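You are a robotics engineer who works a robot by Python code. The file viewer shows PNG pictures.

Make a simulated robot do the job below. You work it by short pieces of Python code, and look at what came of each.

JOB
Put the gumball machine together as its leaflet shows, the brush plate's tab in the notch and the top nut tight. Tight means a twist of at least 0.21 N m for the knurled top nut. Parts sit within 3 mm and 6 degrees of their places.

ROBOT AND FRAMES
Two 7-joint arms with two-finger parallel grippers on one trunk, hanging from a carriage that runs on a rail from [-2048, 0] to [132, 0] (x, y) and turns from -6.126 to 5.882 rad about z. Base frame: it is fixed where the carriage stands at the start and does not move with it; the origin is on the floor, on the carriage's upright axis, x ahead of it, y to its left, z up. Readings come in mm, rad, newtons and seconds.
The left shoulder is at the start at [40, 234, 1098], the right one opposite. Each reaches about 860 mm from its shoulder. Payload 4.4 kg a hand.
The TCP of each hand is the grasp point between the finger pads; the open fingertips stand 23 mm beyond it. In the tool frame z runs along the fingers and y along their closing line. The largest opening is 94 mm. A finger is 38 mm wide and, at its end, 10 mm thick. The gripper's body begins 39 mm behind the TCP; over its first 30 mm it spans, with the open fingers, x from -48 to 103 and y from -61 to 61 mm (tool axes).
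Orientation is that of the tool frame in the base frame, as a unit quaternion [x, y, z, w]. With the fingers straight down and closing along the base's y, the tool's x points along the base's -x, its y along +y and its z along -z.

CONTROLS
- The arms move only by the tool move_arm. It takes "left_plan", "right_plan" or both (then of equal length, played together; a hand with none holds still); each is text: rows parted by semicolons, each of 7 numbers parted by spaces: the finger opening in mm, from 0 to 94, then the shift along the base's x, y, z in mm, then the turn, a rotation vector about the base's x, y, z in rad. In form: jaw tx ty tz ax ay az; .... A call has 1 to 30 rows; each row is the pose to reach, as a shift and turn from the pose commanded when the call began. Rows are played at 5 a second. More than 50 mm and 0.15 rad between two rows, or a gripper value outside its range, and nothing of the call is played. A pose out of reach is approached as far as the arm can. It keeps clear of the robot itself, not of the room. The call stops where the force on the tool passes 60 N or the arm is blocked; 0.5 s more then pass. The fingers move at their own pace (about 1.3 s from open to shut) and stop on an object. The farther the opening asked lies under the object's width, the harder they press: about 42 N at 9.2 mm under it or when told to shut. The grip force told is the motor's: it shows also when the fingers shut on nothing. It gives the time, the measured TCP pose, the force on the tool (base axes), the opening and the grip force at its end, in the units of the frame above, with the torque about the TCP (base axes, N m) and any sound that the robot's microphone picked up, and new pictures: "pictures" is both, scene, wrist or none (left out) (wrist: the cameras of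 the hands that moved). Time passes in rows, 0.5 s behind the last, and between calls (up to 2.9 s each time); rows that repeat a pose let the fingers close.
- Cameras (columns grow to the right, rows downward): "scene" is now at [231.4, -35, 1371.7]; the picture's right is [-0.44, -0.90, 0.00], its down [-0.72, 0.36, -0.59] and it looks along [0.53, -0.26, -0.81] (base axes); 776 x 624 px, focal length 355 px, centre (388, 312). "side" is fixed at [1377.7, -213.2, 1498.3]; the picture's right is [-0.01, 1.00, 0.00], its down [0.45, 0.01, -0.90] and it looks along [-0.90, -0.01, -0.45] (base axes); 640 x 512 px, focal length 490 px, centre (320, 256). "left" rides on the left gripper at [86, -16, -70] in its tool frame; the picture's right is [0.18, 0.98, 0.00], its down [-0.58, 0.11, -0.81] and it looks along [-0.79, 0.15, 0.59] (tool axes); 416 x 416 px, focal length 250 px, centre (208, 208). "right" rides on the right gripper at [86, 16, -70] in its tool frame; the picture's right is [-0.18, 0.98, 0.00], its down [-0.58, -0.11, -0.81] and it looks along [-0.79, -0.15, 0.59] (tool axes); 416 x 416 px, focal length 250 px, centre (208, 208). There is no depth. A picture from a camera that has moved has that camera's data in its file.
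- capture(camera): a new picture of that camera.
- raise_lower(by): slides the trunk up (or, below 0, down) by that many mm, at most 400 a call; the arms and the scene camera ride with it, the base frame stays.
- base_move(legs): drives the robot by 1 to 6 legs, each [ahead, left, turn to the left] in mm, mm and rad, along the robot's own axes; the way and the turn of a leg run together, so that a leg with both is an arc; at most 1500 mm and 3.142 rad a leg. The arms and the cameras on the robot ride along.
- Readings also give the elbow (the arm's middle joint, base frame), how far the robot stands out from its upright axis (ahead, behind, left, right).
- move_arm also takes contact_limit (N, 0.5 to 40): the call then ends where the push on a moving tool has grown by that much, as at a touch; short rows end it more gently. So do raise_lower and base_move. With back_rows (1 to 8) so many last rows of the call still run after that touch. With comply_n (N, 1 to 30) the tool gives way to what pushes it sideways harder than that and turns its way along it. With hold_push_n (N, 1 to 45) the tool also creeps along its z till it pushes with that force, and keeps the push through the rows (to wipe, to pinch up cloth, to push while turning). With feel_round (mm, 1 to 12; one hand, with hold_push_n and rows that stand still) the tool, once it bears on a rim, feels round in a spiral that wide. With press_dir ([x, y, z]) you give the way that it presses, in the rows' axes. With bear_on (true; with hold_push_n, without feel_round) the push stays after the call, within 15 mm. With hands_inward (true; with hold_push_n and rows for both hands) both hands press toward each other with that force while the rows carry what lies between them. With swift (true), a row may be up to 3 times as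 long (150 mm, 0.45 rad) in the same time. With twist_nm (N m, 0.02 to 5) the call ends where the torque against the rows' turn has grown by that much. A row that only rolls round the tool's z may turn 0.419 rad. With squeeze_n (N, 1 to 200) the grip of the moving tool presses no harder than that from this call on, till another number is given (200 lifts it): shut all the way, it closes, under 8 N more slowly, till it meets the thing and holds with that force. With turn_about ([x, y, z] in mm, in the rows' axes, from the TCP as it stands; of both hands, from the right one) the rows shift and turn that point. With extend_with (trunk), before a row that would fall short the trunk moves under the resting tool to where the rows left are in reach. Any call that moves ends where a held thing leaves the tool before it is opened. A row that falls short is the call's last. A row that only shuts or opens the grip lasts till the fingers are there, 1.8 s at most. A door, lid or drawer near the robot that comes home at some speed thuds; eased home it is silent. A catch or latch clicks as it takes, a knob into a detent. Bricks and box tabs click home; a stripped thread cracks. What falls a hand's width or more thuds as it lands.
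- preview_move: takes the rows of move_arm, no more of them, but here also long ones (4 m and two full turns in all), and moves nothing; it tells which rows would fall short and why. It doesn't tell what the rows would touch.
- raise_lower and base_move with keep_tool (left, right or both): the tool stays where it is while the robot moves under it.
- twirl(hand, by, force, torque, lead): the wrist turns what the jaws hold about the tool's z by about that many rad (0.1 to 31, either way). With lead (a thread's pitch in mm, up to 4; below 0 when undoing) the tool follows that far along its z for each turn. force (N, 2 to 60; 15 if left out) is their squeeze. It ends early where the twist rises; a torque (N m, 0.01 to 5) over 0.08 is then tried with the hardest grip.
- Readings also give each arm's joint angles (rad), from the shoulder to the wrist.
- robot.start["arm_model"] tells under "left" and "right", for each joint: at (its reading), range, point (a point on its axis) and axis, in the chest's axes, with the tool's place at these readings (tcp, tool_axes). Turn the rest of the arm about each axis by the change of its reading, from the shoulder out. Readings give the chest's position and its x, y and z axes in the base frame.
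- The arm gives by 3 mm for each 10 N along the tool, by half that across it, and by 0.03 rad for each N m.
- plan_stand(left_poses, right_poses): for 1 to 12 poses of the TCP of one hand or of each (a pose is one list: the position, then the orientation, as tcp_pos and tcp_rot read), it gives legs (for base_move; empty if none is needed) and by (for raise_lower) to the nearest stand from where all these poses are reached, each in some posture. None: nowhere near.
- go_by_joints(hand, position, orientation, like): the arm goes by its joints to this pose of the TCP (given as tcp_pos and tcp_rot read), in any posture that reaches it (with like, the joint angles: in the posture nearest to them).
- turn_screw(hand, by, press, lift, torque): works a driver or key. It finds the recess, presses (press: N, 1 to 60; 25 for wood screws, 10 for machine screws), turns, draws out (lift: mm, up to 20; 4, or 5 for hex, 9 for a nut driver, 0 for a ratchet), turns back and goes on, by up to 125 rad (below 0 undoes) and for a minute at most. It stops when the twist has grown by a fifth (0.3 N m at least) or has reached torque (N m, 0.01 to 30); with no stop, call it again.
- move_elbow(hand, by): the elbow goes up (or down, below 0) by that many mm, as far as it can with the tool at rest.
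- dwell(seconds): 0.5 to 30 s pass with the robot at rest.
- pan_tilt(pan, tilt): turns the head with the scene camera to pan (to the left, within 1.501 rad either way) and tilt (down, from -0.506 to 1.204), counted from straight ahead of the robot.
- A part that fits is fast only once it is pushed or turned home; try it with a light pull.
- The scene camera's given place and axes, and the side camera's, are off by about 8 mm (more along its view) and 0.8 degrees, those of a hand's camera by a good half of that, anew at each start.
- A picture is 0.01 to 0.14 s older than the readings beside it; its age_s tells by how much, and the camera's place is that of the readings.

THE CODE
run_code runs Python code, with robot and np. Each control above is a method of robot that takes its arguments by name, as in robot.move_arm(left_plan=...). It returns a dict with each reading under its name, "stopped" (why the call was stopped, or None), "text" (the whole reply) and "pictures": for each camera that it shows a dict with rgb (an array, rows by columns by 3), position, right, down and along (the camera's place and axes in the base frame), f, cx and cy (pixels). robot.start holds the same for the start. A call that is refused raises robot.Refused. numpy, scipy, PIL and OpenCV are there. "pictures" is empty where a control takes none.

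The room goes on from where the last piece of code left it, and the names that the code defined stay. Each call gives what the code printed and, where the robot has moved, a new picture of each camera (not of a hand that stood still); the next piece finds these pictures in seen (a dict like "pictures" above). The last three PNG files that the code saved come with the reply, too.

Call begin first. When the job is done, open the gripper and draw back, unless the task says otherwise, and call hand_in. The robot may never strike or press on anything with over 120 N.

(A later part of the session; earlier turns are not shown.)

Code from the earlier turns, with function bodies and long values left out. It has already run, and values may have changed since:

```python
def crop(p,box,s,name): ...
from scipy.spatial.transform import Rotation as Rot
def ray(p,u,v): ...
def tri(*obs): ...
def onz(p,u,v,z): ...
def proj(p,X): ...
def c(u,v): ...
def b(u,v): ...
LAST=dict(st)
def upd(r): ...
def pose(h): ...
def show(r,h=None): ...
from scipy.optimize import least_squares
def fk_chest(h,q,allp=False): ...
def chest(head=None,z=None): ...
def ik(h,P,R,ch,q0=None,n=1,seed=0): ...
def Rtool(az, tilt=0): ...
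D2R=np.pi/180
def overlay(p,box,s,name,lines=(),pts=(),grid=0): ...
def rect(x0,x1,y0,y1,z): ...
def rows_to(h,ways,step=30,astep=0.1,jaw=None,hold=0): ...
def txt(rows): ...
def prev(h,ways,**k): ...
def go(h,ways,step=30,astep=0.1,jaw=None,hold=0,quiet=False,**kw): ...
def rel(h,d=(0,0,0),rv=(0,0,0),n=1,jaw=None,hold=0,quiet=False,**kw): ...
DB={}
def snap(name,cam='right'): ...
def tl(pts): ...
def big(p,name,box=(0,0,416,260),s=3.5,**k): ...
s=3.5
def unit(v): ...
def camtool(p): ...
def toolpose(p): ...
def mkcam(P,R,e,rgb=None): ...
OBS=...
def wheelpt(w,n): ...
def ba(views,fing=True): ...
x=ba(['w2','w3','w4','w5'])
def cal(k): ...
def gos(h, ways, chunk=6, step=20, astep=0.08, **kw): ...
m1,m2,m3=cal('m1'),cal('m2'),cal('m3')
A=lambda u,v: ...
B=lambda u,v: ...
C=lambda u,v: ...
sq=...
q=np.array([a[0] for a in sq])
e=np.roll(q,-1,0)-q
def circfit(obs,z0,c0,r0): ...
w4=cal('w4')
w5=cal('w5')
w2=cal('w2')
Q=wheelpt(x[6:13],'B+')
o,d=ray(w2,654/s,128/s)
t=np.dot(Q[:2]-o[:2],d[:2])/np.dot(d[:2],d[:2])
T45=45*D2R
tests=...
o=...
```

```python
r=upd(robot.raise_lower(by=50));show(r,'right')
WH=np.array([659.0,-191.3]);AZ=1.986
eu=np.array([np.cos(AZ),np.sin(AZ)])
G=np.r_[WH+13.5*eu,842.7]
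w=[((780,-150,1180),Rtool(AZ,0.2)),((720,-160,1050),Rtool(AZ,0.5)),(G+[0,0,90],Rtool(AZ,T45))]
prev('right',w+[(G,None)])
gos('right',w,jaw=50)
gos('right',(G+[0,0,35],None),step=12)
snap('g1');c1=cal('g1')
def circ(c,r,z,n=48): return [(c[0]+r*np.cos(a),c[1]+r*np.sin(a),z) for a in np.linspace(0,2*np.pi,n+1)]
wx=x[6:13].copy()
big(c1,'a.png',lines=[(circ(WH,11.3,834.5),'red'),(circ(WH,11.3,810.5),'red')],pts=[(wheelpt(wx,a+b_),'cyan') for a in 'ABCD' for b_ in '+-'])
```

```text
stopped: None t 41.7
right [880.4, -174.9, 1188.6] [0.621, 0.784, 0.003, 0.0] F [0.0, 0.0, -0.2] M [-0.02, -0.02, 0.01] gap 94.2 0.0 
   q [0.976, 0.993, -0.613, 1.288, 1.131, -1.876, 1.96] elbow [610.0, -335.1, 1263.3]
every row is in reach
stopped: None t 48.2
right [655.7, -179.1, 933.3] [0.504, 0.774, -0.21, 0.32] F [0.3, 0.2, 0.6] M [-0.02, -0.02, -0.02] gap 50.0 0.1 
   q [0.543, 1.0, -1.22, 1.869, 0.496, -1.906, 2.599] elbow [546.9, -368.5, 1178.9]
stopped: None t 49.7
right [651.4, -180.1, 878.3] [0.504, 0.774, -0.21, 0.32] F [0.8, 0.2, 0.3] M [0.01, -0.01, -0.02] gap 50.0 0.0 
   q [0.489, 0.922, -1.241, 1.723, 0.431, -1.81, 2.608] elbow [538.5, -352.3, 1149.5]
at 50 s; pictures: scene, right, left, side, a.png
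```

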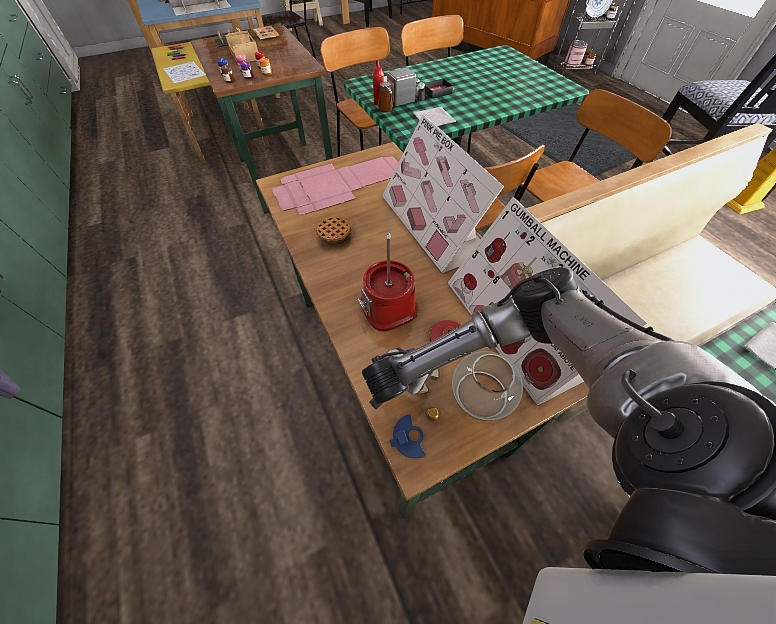

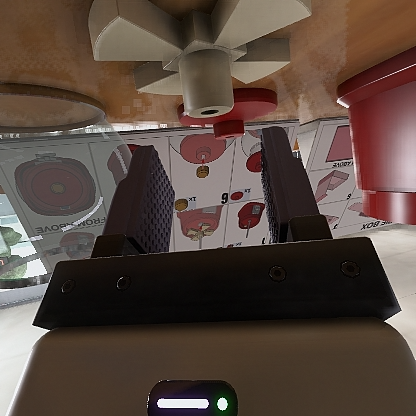

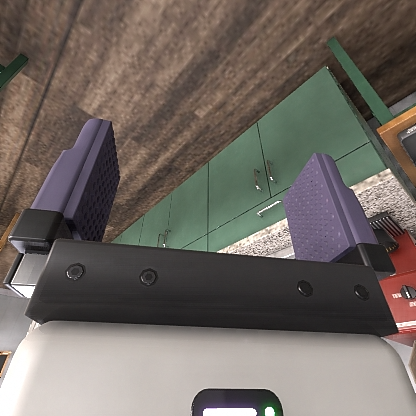

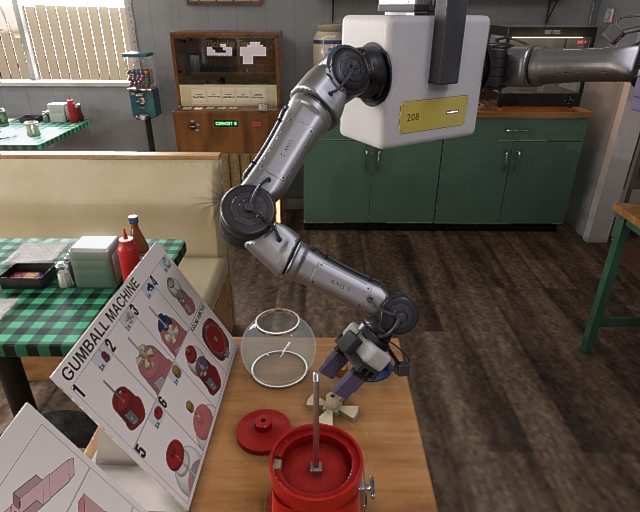

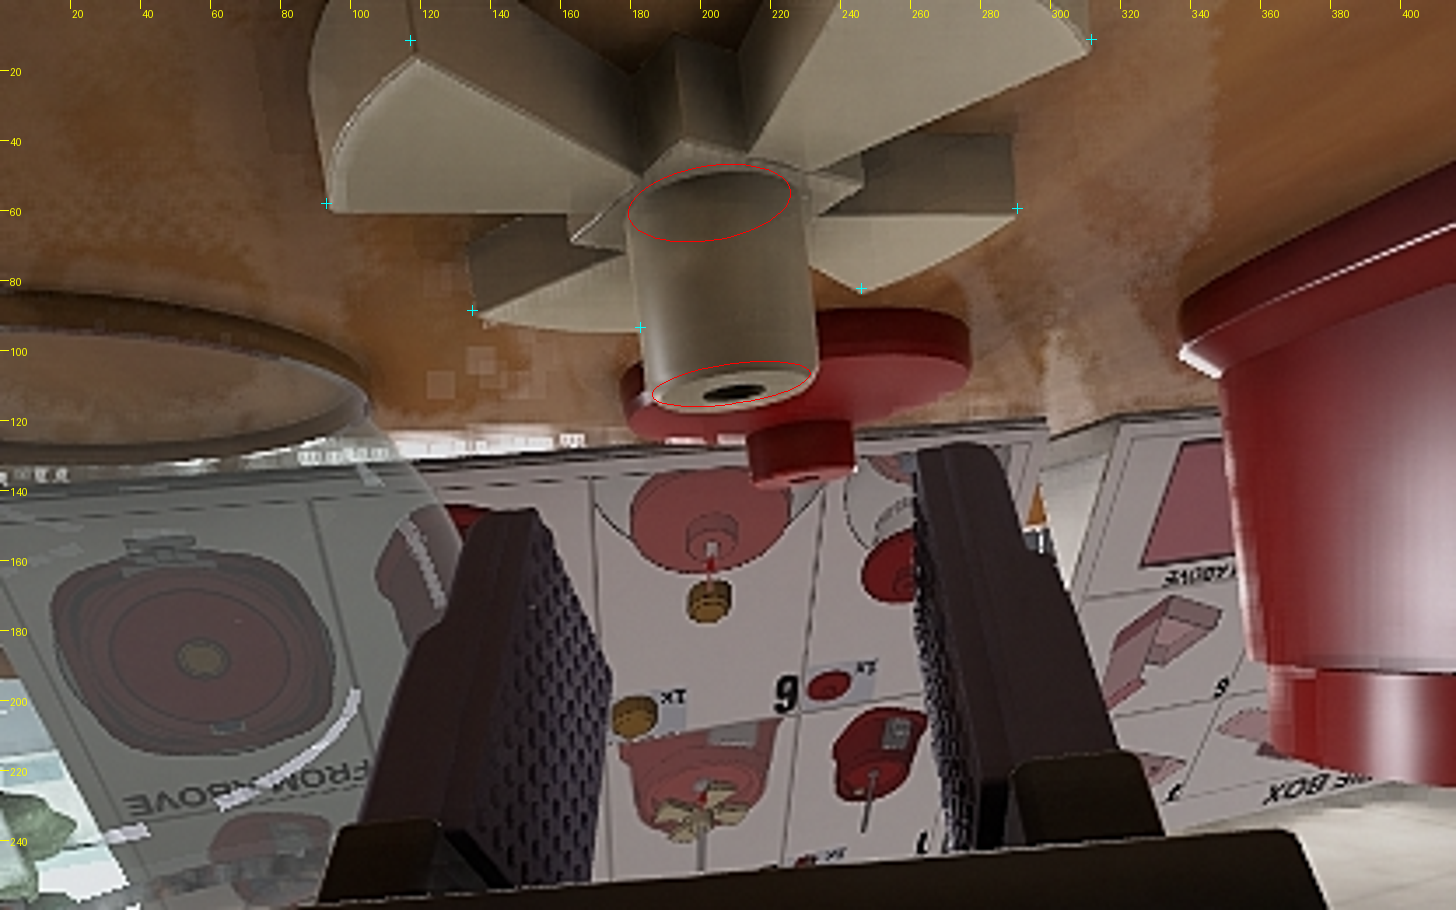

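```python
def fitwheel(c,obs,w0,free=(0,1,2,3),sc=3.5):
    def mk(v):
        w=np.array(w0,float);w[list(free)]=v;return w
    f=lambda v:np.concatenate([proj(c,wheelpt(mk(v),n))-np.array(uv)/sc for n,uv in obs.items()])
    s_=least_squares(f,np.array(w0)[list(free)]);return mk(s_.x),np.abs(s_.fun).max()
OBS['g1']={'C-':(415,60),'C+':(332,212),'D-':(478,317),'A-':(863,293),'A+':(1016,217),'B-':(1090,52),'hub':(734,393)}
w_,er=fitwheel(c1,OBS['g1'],wx);print(np.round(w_,3),er,toolpose(DB['g1'])[0])
Pn=toolpose(DB['g1'])[0]
d=np.r_[w_[:2]+13.5*eu,w_[2]+2.5+29.7]-Pn;print(d)
rel('right',(d[0],d[1],0),jaw=38,hold=2)
r=rel('right',(0,0,d[2]),n=6,hold=1,contact_limit=5)
snap('g2');c2=cal('g2')
big(c2,'a.png',lines=[(circ(w_,12,w_[2]+24),'red'),(circ(w_,12,w_[2]),'red')],pts=[(wheelpt(w_,a+b_),'cyan') for a in 'ABCD' for b_ in '+-'])
overlay(snap('s','side'),(280,320,440,450),7,'b.png',grid=10)
```

```text
[ 659.62 -192.15  811.25   -0.36   49.61    0.35   24.05] 0.6424638766277013 [ 651.52 -179.07  877.93]
[  2.65  -0.72 -34.48]
stopped: None t 50.4
right [654.9, -179.5, 879.1] [0.504, 0.774, -0.211, 0.32] F [0.0, -0.1, -0.4] M [0.0, 0.03, 0.0] gap 38.0 0.1 
   q [0.492, 0.922, -1.237, 1.716, 0.433, -1.805, 2.599] elbow [538.5, -352.3, 1149.5]
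stopped: None t 52.3
right [654.7, -180.8, 844.1] [0.504, 0.774, -0.21, 0.32] F [0.3, -0.3, -0.8] M [0.03, 0.0, 0.0] gap 38.0 0.1 
   q [0.483, 0.871, -1.271, 1.602, 0.408, -1.73, 2.608] elbow [533.6, -335.0, 1140.0]
at 52 s; pictures: scene, right, side, a.png, b.png
```

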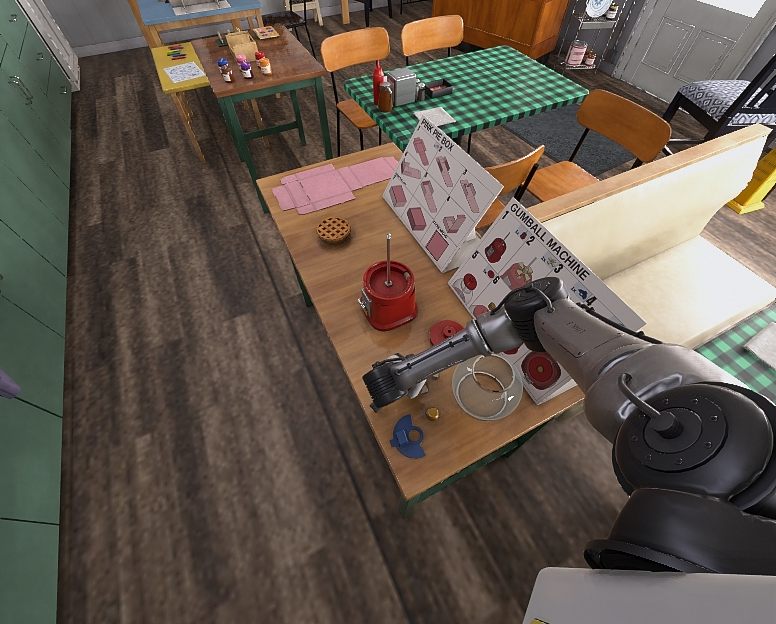

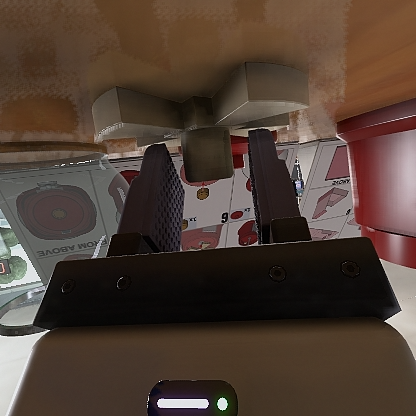

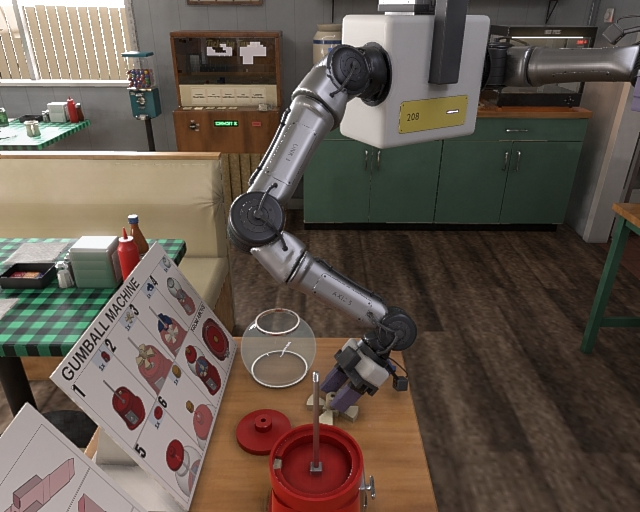

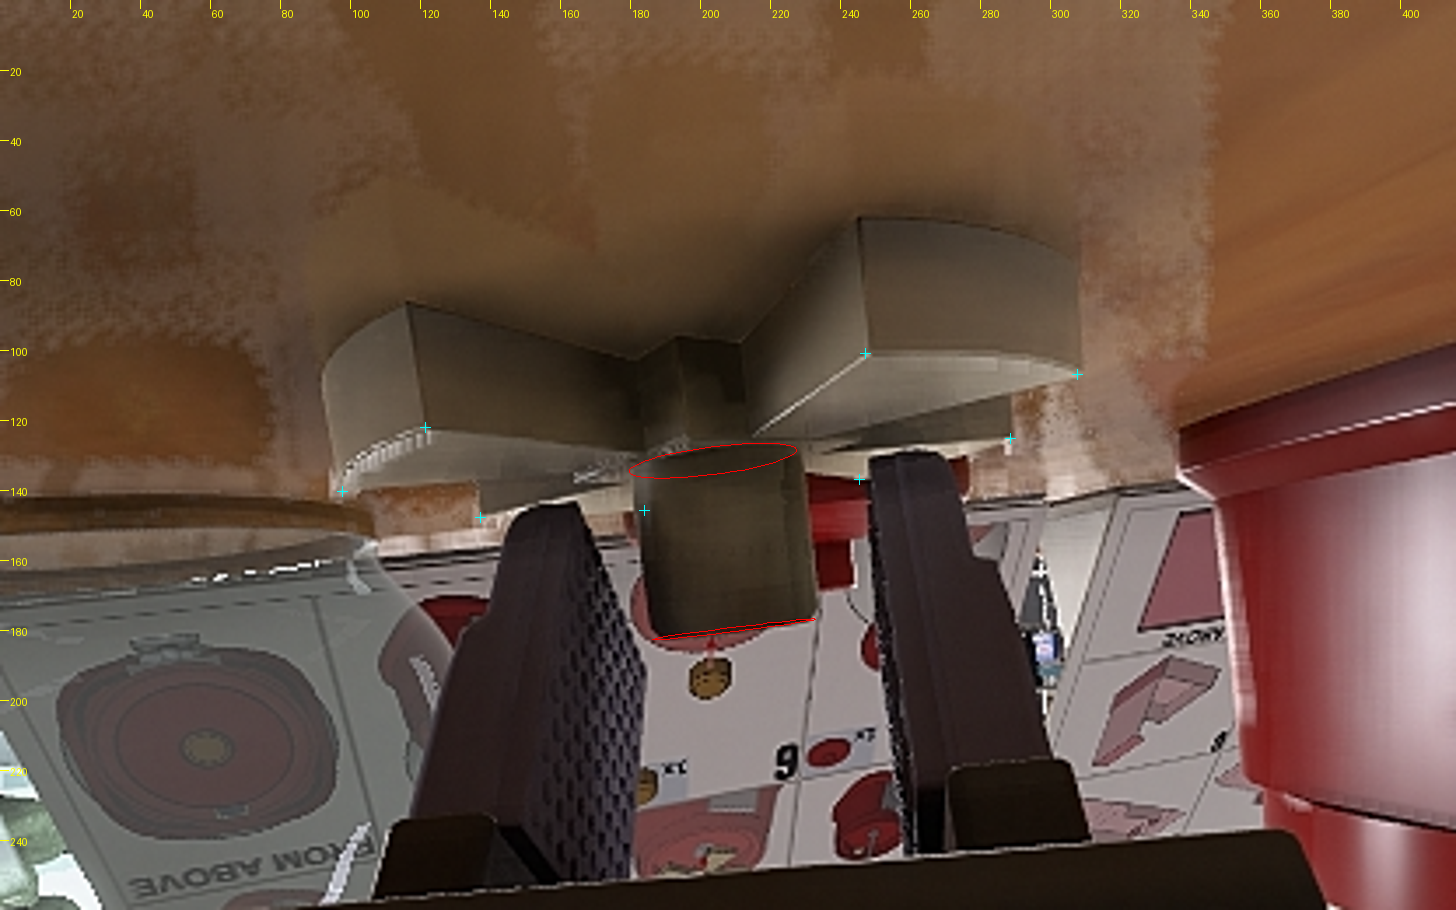

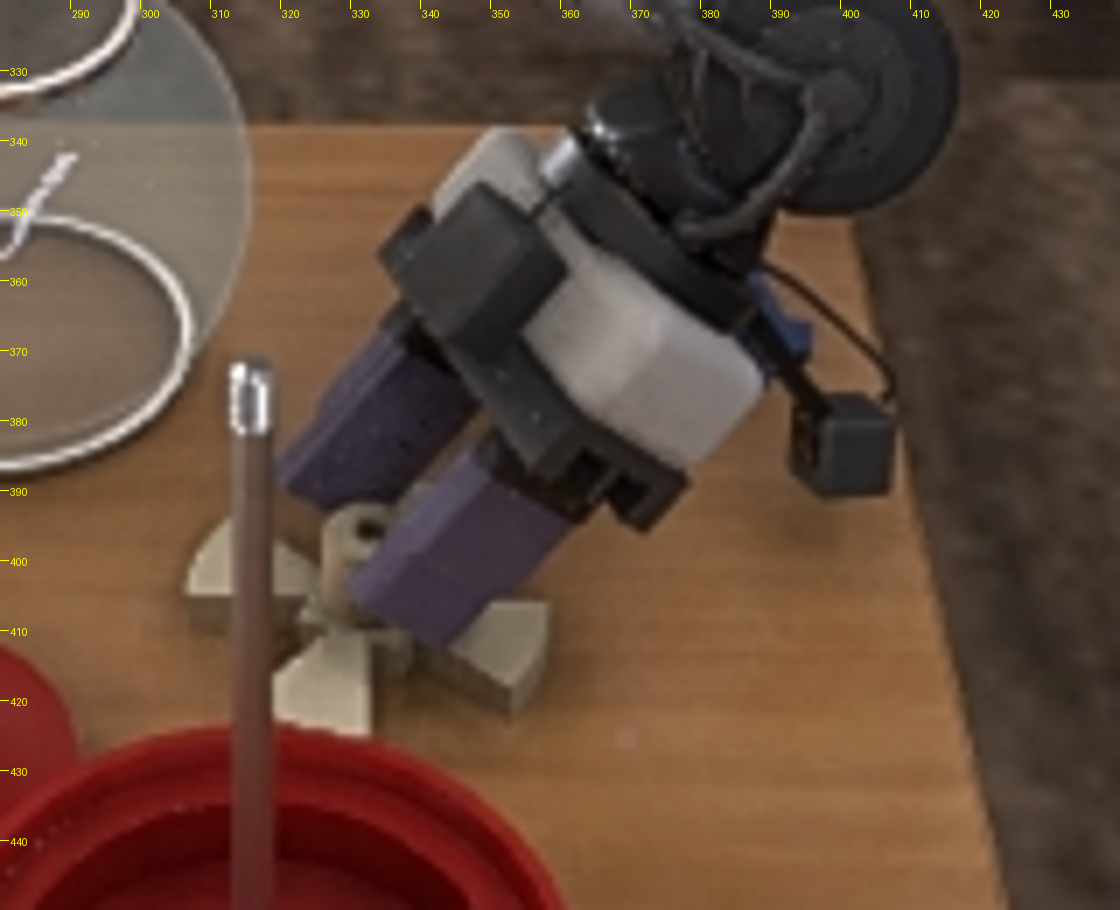

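```python
rel('right',(0,0,-1.5),hold=1,contact_limit=5)
r=rel('right',jaw=0,hold=7,squeeze_n=25)
snap('g3');c3=cal('g3')
r=rel('right',(0,0,30),n=5,hold=3);print(r['text'][:900])
snap('g4');c4=cal('g4')
def gam(p,g=0.7):
    q=dict(p);q['rgb']=(255*(p['rgb']/255.)**g).astype(np.uint8);return q
overlay(gam(c3),(80,40,330,200),5.5,'a.png',grid=10)
overlay(gam(c4),(80,40,330,200),5.5,'b.png',grid=10)
```

```text
stopped: None t 52.9
right [655.6, -179.7, 842.2] [0.504, 0.774, -0.21, 0.32] F [-0.3, 1.1, 0.9] M [-0.01, 0.01, -0.02] gap 38.0 0.1 
   q [0.482, 0.866, -1.271, 1.595, 0.407, -1.724, 2.608] elbow [529.9, -336.3, 1136.0]
stopped: None t 55.5
right [655.7, -181.3, 841.8] [0.504, 0.774, -0.21, 0.32] F [0.1, -0.1, 0.8] M [-0.02, -0.02, -0.01] gap 23.6 24.8 
   q [0.48, 0.869, -1.271, 1.597, 0.405, -1.724, 2.609] elbow [532.9, -337.2, 1138.2]
stopped: None t 57.2
right [654.6, -181.3, 873.1] [0.504, 0.774, -0.21, 0.32] F [0.4, 0.1, -1.3] M [0.02, -0.02, -0.02] gap 23.6 24.3 
   q [0.489, 0.915, -1.244, 1.698, 0.426, -1.791, 2.602] elbow [536.4, -350.2, 1150.8]
time: 57.2
left_tcp_pos: [568.5, 325.8, 1378.3]
left_tcp_rot: [-0.272, 0.962, 0.0, 0.0]
left_wrist_force: [-0.1, -0.7, 0.5]
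left_mean force: [0.05, 0.05, 0.19]
left_moment: [-0.02, 0.01, -0.03]
left_finger_gap: 94.2
left_finger_force: 0.0
left_joint angles: [1.628, 0.269, -1.147, 1.438, 1.569, -2.014, 1.182]
left_elbow: [314.0, 474.1, 1400.6]
right_tcp_pos: [654.6, -181.3, 873.1]
right_tcp_rot: [0.504, 0.774, -0.21, 0.32]
right_wrist_force: [0.4, 0.1, -1.3]
right_mean force: [0.21, -0.14, -0.74]
right_moment: [0.02, -0.02, -0.02]
right_finger_gap: 23.6
right_finger_force: 24.3
right_joint angles: [0.489, 0.915, -1.244, 1.698, 0.426, -1.791, 2.602]
right_elbow: [536.4, -350.2, 1150.8]
right joints allow a turn about the tool's z of: [1.571, -6.109]
trunk travel left (down, up): [-744.0, 26.0]
robot x, y, heading: [126.1, -1.8, 0.555]
stands out: [598.0, 94.0, 386.0, 592.0]
chest position:
at 57 s; pictures: scene, right, side, a.png, b.png
```

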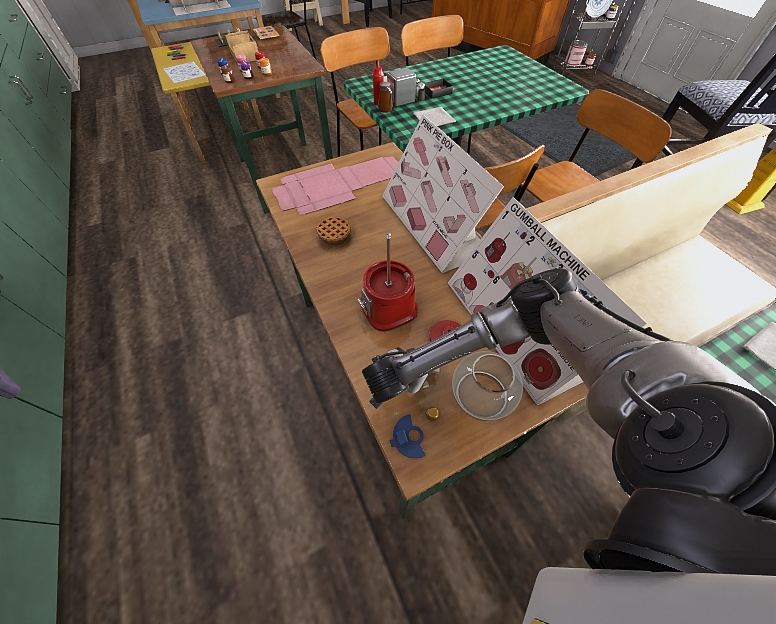

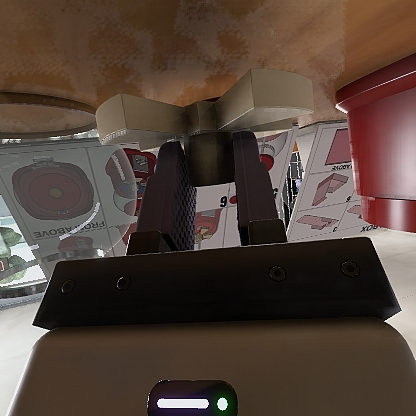

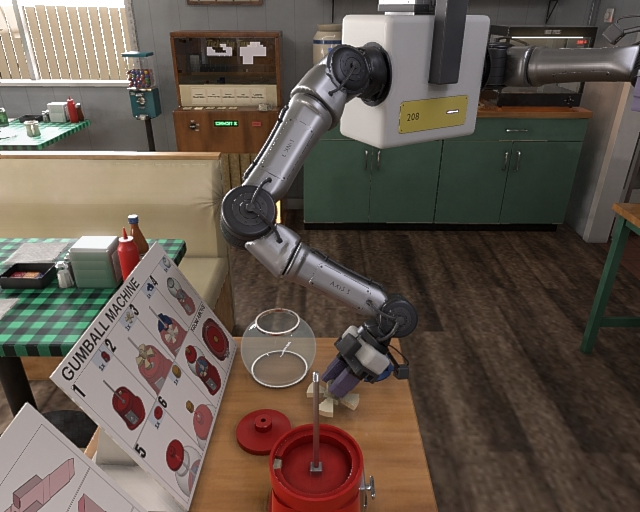

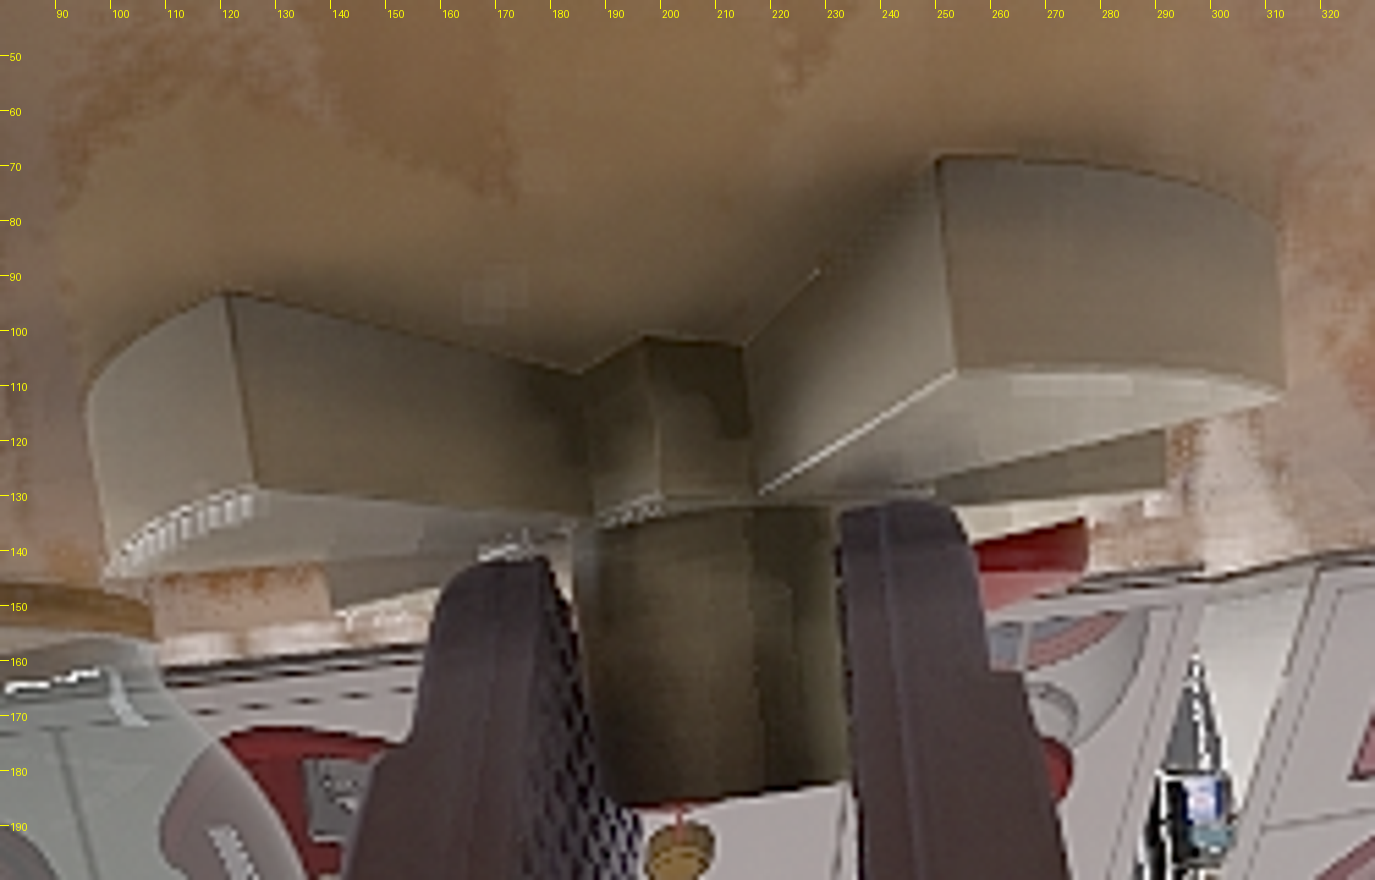

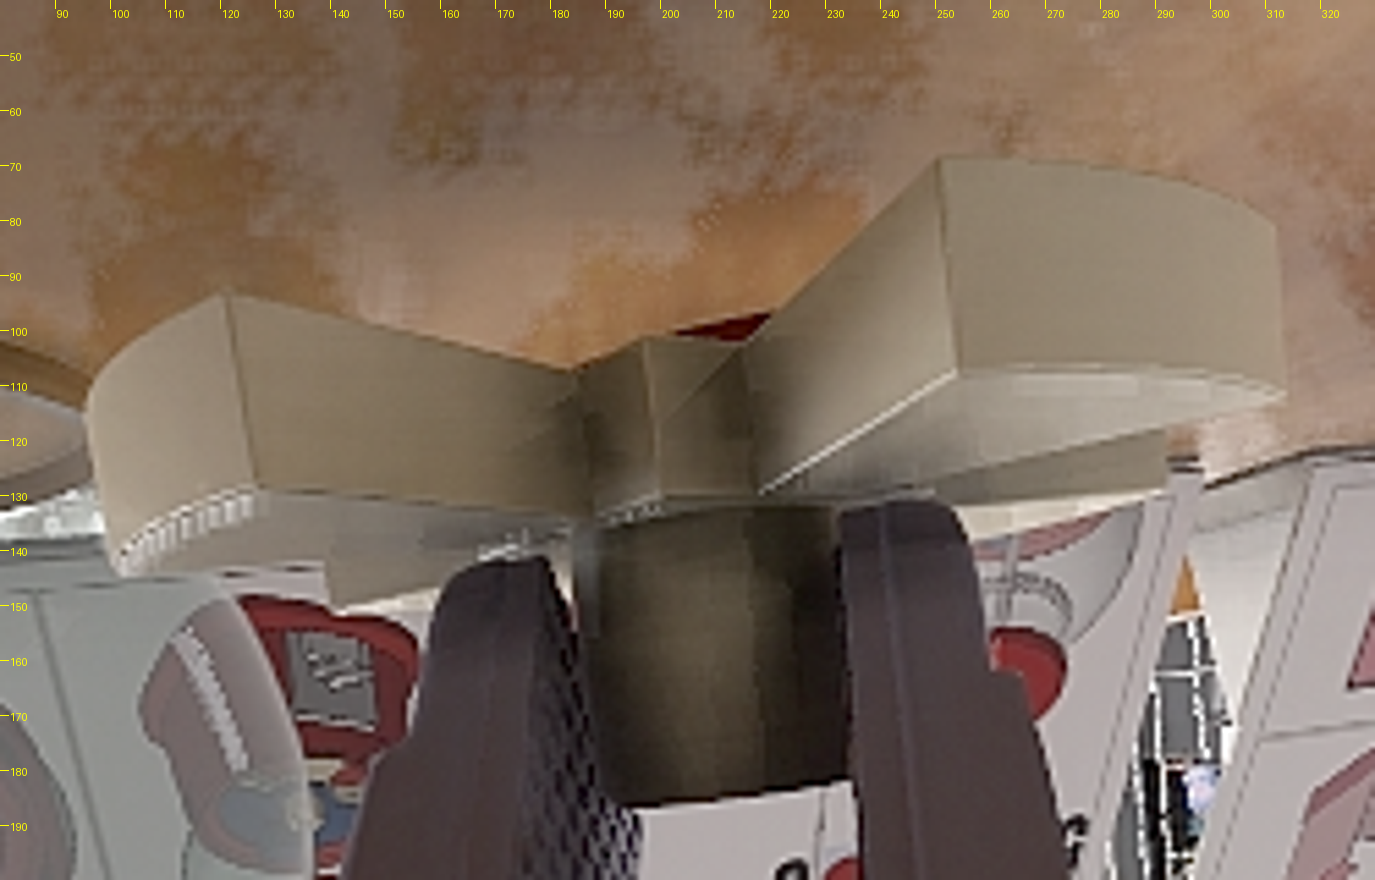

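```python
o={'C-':(254,487),'C+':(112,577),'D-':(331,614),'B+':(957,369),'B-':(1287,397),'A+':(1166,492)}
o={k:(80+u/5.5,40+v/5.5) for k,(u,v) in o.items()}
w3,er=fitwheel(c3,o,w_,sc=1);print(np.round(w3,3),er)
P,R=c3['tcp']
def zat(c,u,v,Q):
    o_,d=ray(c,u,v);t=np.dot(Q[:2]-o_[:2],d[:2])/np.dot(d[:2],d[:2]);return o_+t*d
print('bottom',zat(c3,80+227/5.5,40+293/5.5,wheelpt(w3,'C-')),zat(c3,80+938/5.5,40+157/5.5,wheelpt(w3,'B+')))
WT=R.inv().apply(np.r_[w3[:2],w3[2]-12]-P) # wheel bottom centre in the tool
print('rel',np.r_[w3[:2],w3[2]-12]-P,'tool',WT,'u',(w3[:2]-P[:2])@eu)
Rw=Rot.from_euler('z',0.025-w3[3])*R
TIP=np.array([882.4,-219.6,1081.1])
top=TIP+[0,0,14]-Rw.apply(WT);print(top)
w=[((680,-170,960),None),((740,-180,1080),Rw),((780,-190,1165),None),(top+[0,0,25],None)]
prev('right',w+[(top-[0,0,195],None)])
gos('right',w)
go('right',(top,Rw),step=8,hold=2,contact_limit=4)
snap('i1');ci=cal('i1')
def rodl(z0=907,z1=1081,c=TIP): return [([(c[0],c[1],z0),(c[0],c[1],z1)],'lime'),(circ(c,4,z1),'lime')]
P,R=ci['tcp'];Wb=P+R.apply(WT)
overlay(gam(ci),(120,0,300,200),5.5,'a.png',grid=10,lines=rodl(1030)+[([Wb-[0,0,40],Wb+[0,0,36]],'red')])
overlay(snap('s','side'),(260,290,400,420),8,'b.png',grid=10)
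print(Wb)
```

```text
[ 660.69 -191.25  810.83   -0.37   49.61    0.35   24.05] 0.6479127945159746
bottom [ 623.39 -158.86  799.64] [ 661.74 -141.62  799.55]
rel [  4.59 -10.69 -42.74] tool [22.05 -0.02 38.41] u -11.629979241647238
[ 874.09 -211.46 1137.84]
every row is in reach
stopped: None t 64.2
right [873.6, -210.8, 1163.4] [0.342, 0.858, -0.143, 0.356] F [0.1, 0.0, -0.6] M [-0.02, -0.03, 0.01] gap 23.6 23.7 
   q [0.995, 1.173, -1.059, 1.665, 0.578, -1.693, 1.7] elbow [586.5, -385.3, 1288.6]
stopped: None t 65.8
right [873.2, -211.8, 1137.2] [0.346, 0.856, -0.145, 0.355] F [0.2, -0.2, -1.3] M [0.03, -0.01, 0.02] gap 23.6 24.3 
   q [0.951, 1.159, -1.068, 1.641, 0.557, -1.656, 1.735] elbow [582.7, -382.1, 1277.3]
[ 882.19 -219.58 1094.43]
at 66 s; pictures: scene, right, side, a.png, b.png
```

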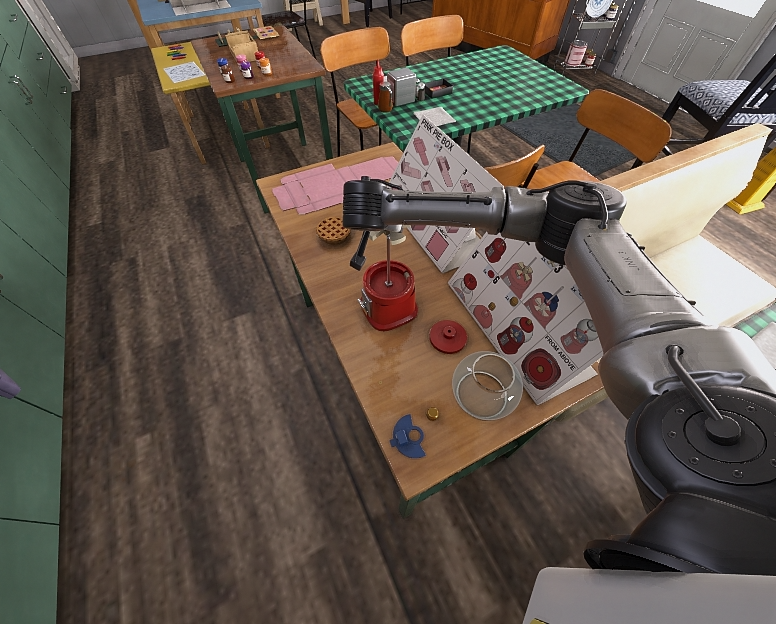

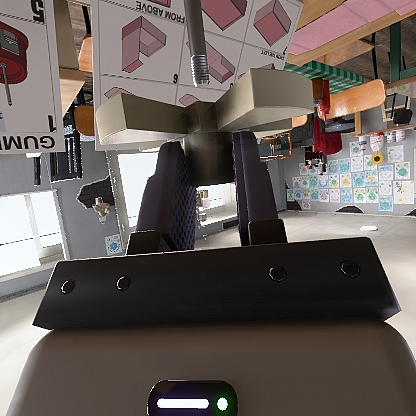

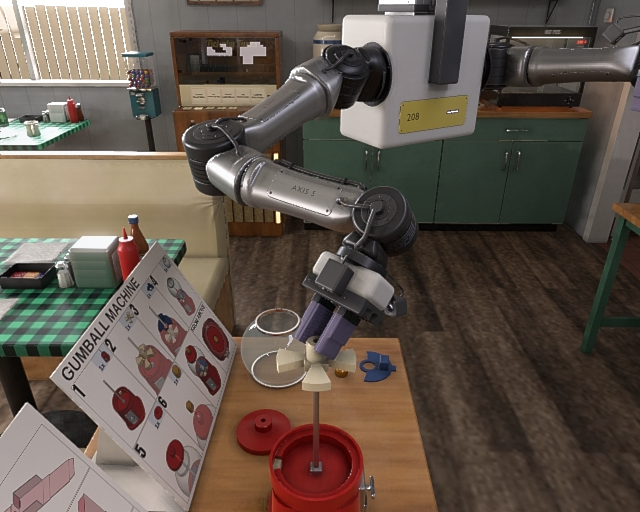

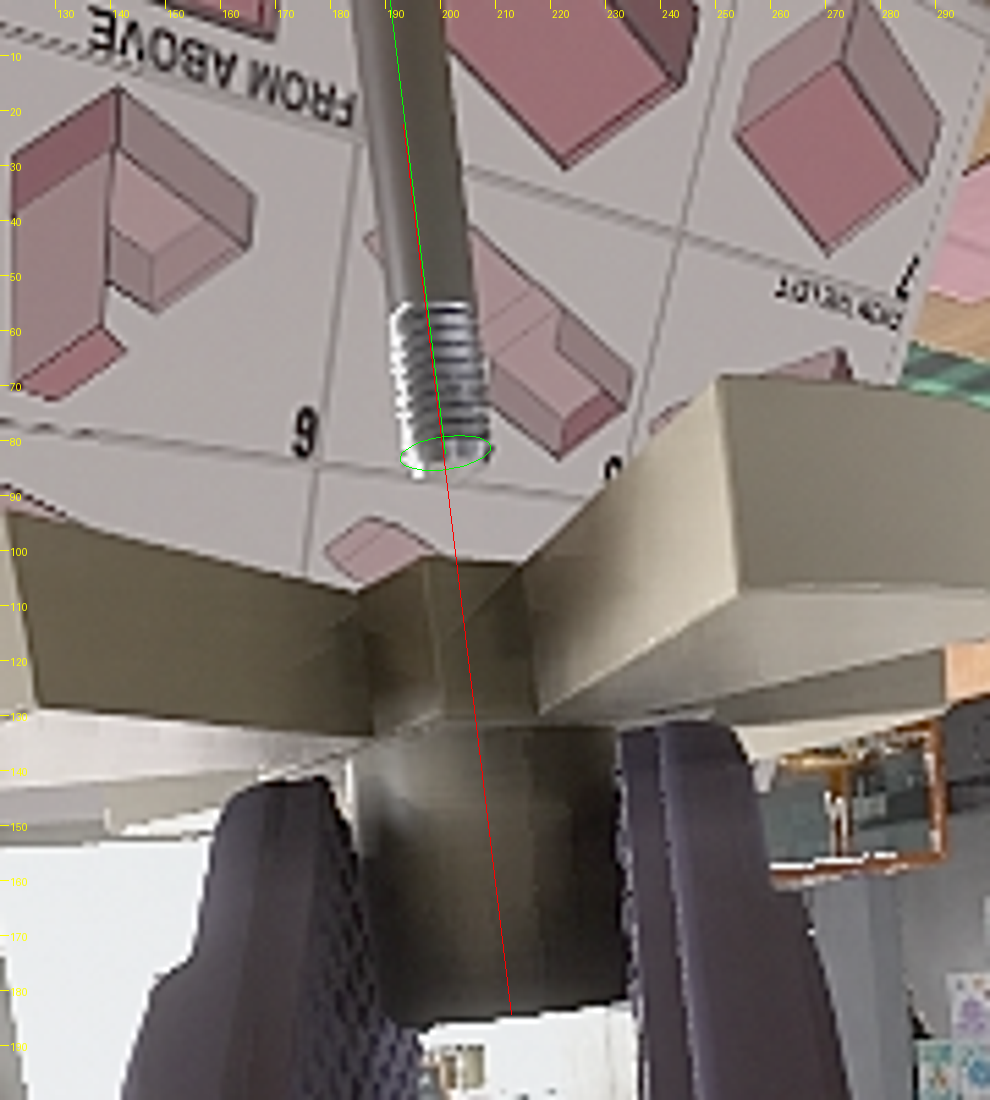

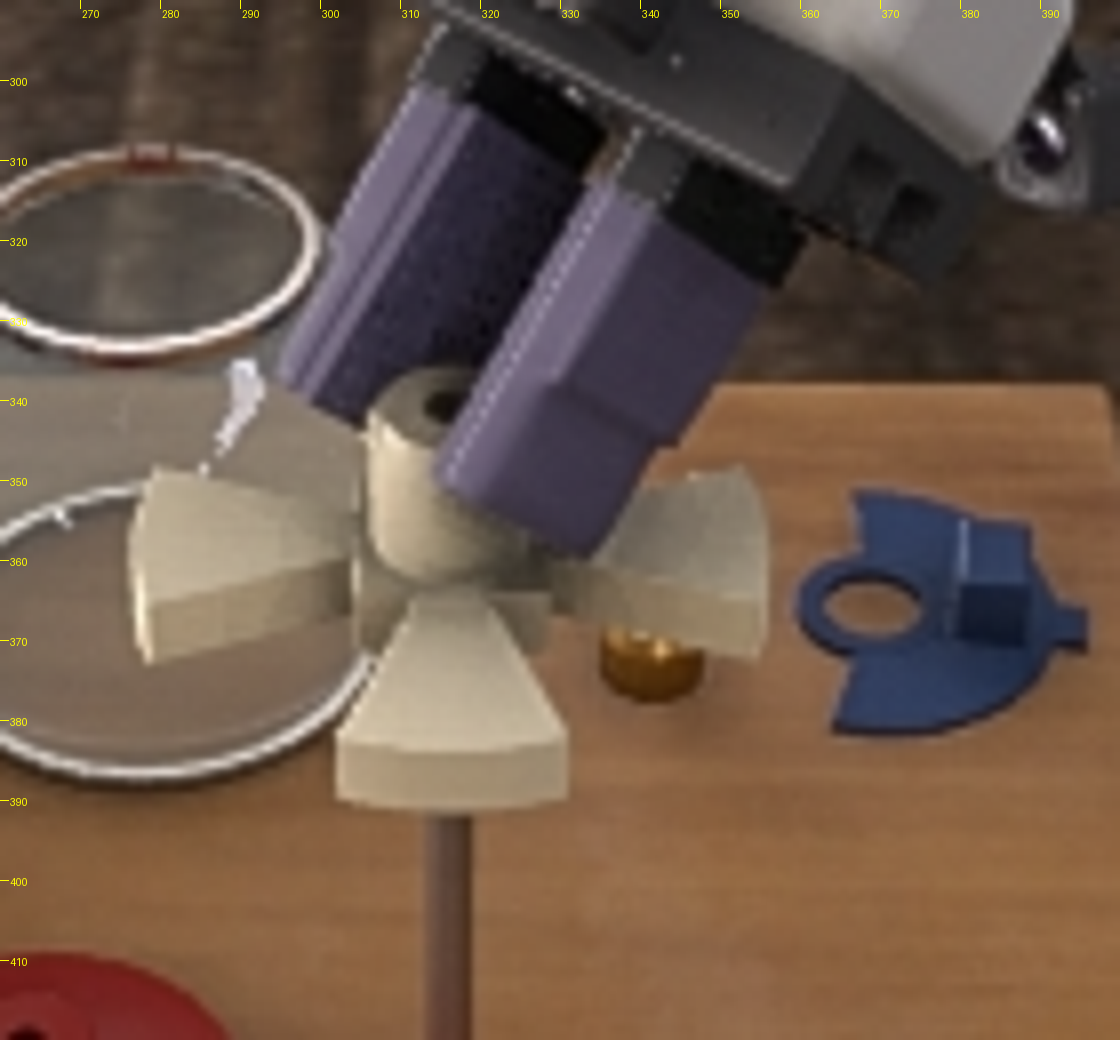

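```python
r=rel('right',(0.2,0.2,-18),n=6,hold=1,contact_limit=4)
if not r['stopped']:
    r=rel('right',(0,0,-14),n=10,hold=2,contact_limit=3)
if not r['stopped']:
    r=rel('right',(0,0,-30),n=10,hold=3,contact_limit=4)
print(r.get('right_mean force'))
snap('i2');ci=cal('i2');P,R=ci['tcp'];Wb=P+R.apply(WT);print(Wb)
overlay(gam(ci),(120,0,300,260),4,'a.png',grid=10,lines=rodl(990)+[([Wb-[0,0,40],Wb+[0,0,36]],'red')])
overlay(snap('s','side'),(260,290,400,440),7,'b.png',grid=10)
```

```text
stopped: None t 67.3
right [874.9, -209.4, 1119.6] [0.346, 0.856, -0.145, 0.355] F [-0.4, 1.0, -0.8] M [-0.03, -0.01, 0.01] gap 23.6 24.5 
   q [0.927, 1.141, -1.075, 1.614, 0.539, -1.628, 1.749] elbow [584.6, -378.4, 1270.6]
stopped: None t 70.0
right [873.8, -212.7, 1104.6] [0.346, 0.856, -0.145, 0.355] F [-0.1, 0.1, -1.3] M [0.01, -0.01, 0.01] gap 23.6 24.2 
   q [0.929, 1.143, -1.115, 1.606, 0.539, -1.6, 1.777] elbow [585.1, -382.1, 1271.2]
stopped: None t 72.8
right [874.8, -211.0, 1075.1] [0.346, 0.856, -0.145, 0.355] F [-0.6, -1.9, -0.2] M [-0.05, -0.04, 0.04] gap 23.6 23.9 
   q [0.887, 1.115, -1.124, 1.564, 0.511, -1.555, 1.805] elbow [583.8, -374.3, 1256.0]
[-0.08, -1.74, -0.1]
[ 883.24 -218.88 1032.24]
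at 73 s; pictures: scene, right, side, a.png, b.png
```

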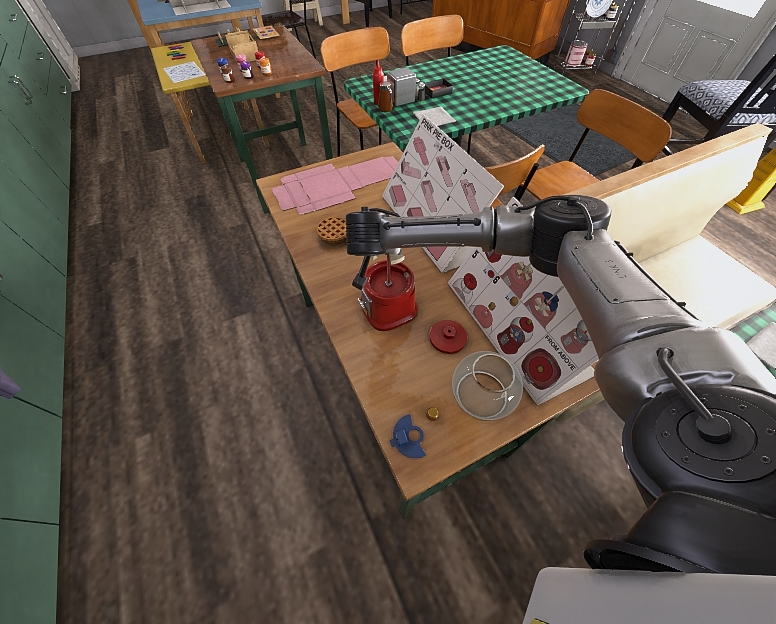

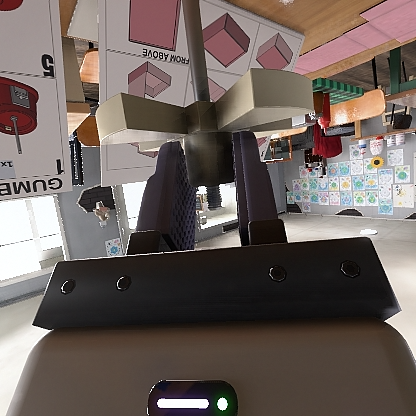

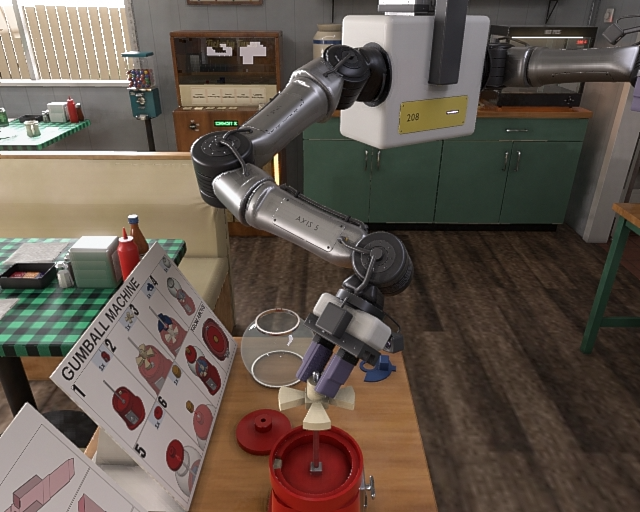

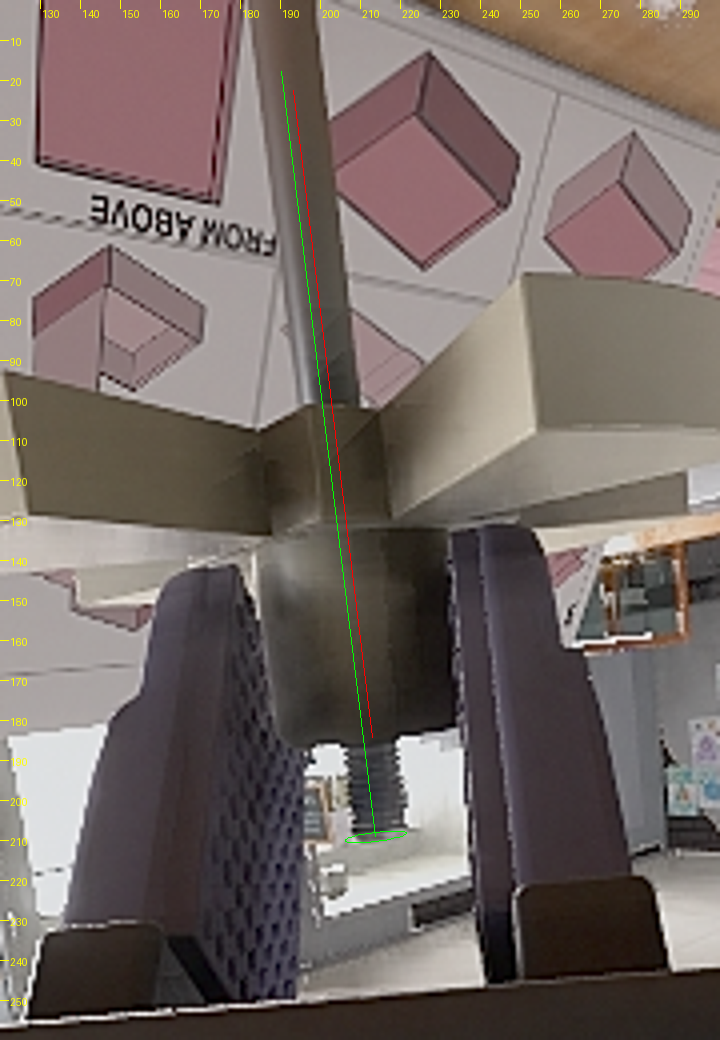

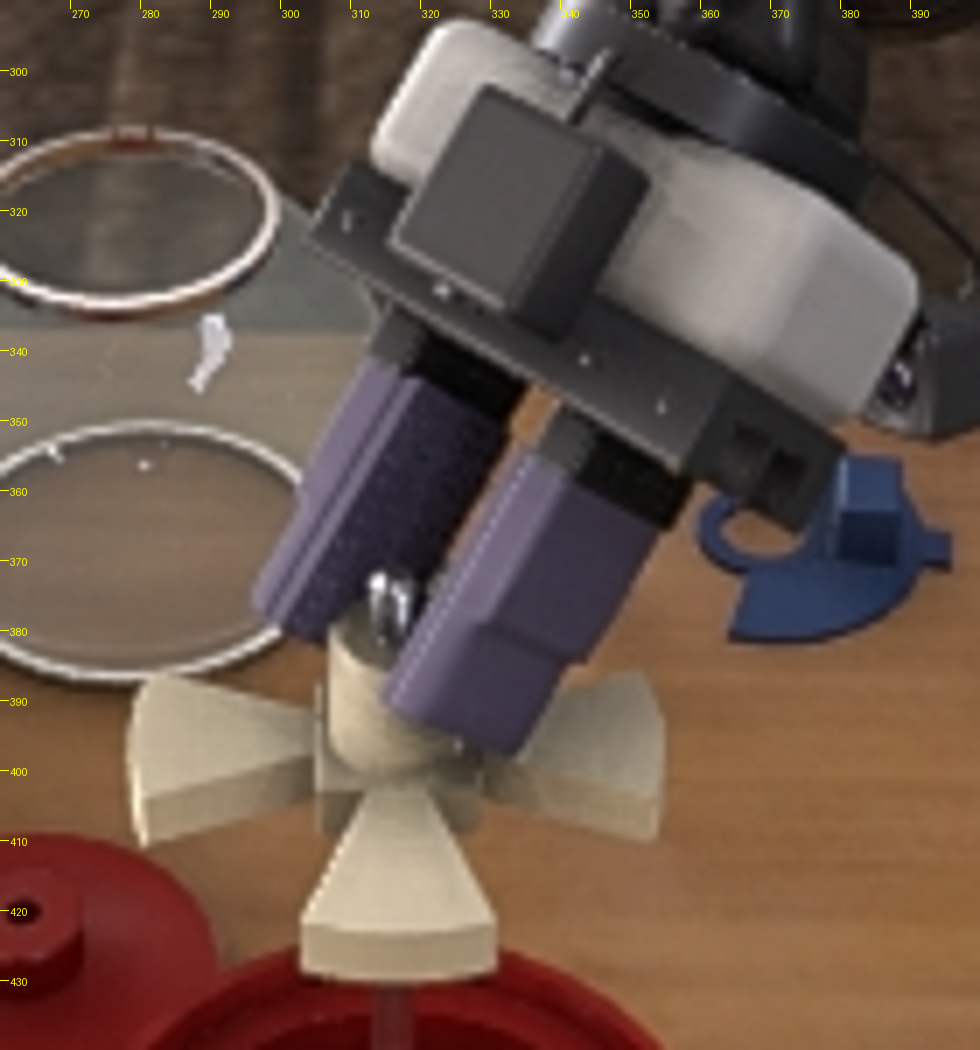

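```python
def mf(r,h='right'): return np.array(r.get(h+'_mean force',r[h+'_wrist_force']))
F=mf(r)
for i in range(8):
    zb=(pose('right')[0]+pose('right')[1].apply(WT))[2]
    dz=-min(20,zb-915)
    if dz>-1: break
    c_=np.clip(F[:2]*0.2,-0.8,0.8)
    r=rel('right',(c_[0],c_[1],dz),n=5,hold=4,contact_limit=5,quiet=True);F=mf(r)
    print(r['stopped'],r['right_tcp_pos'],F,r['right_elbow'])
    if r['stopped']: break
snap('i3');ci=cal('i3');P,R=ci['tcp'];Wb=P+R.apply(WT);print(Wb,R.as_quat(),Rw.as_quat())
overlay(snap('s','side'),(250,360,420,512),6.5,'b.png',grid=10)
```

```text
None [873.7, -211.4, 1056.3] [-0.03  0.21 -0.81] [583.3, -372.5, 1247.5]
None [875.4, -212.3, 1035.3] [ 0.14 -0.44 -1.14] [586.6, -367.5, 1239.9]
None [874.3, -211.5, 1016.1] [ 0.21 -0.41 -0.52] [580.5, -359.5, 1232.6]
None [875.0, -211.1, 995.4] [-0.15 -0.05 -0.53] [585.1, -354.0, 1227.5]
None [873.1, -212.0, 973.5] [ 0.07 -0.32 -0.28] [580.5, -345.4, 1211.4]
None [874.4, -211.5, 959.0] [-0.05  0.03 -0.76] [579.5, -343.1, 1210.2]
None [874.8, -211.3, 959.0] [ 0.    0.1  -0.82] [583.0, -341.2, 1207.3]
None [874.2, -211.4, 956.2] [-0.05 -0.15 -0.69] [583.0, -341.2, 1207.3]
[ 883.14 -219.27  913.55] [-0.35 -0.86  0.15 -0.36] [ 0.34  0.86 -0.14  0.36]
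at 89 s; pictures: scene, right, side, b.png
```

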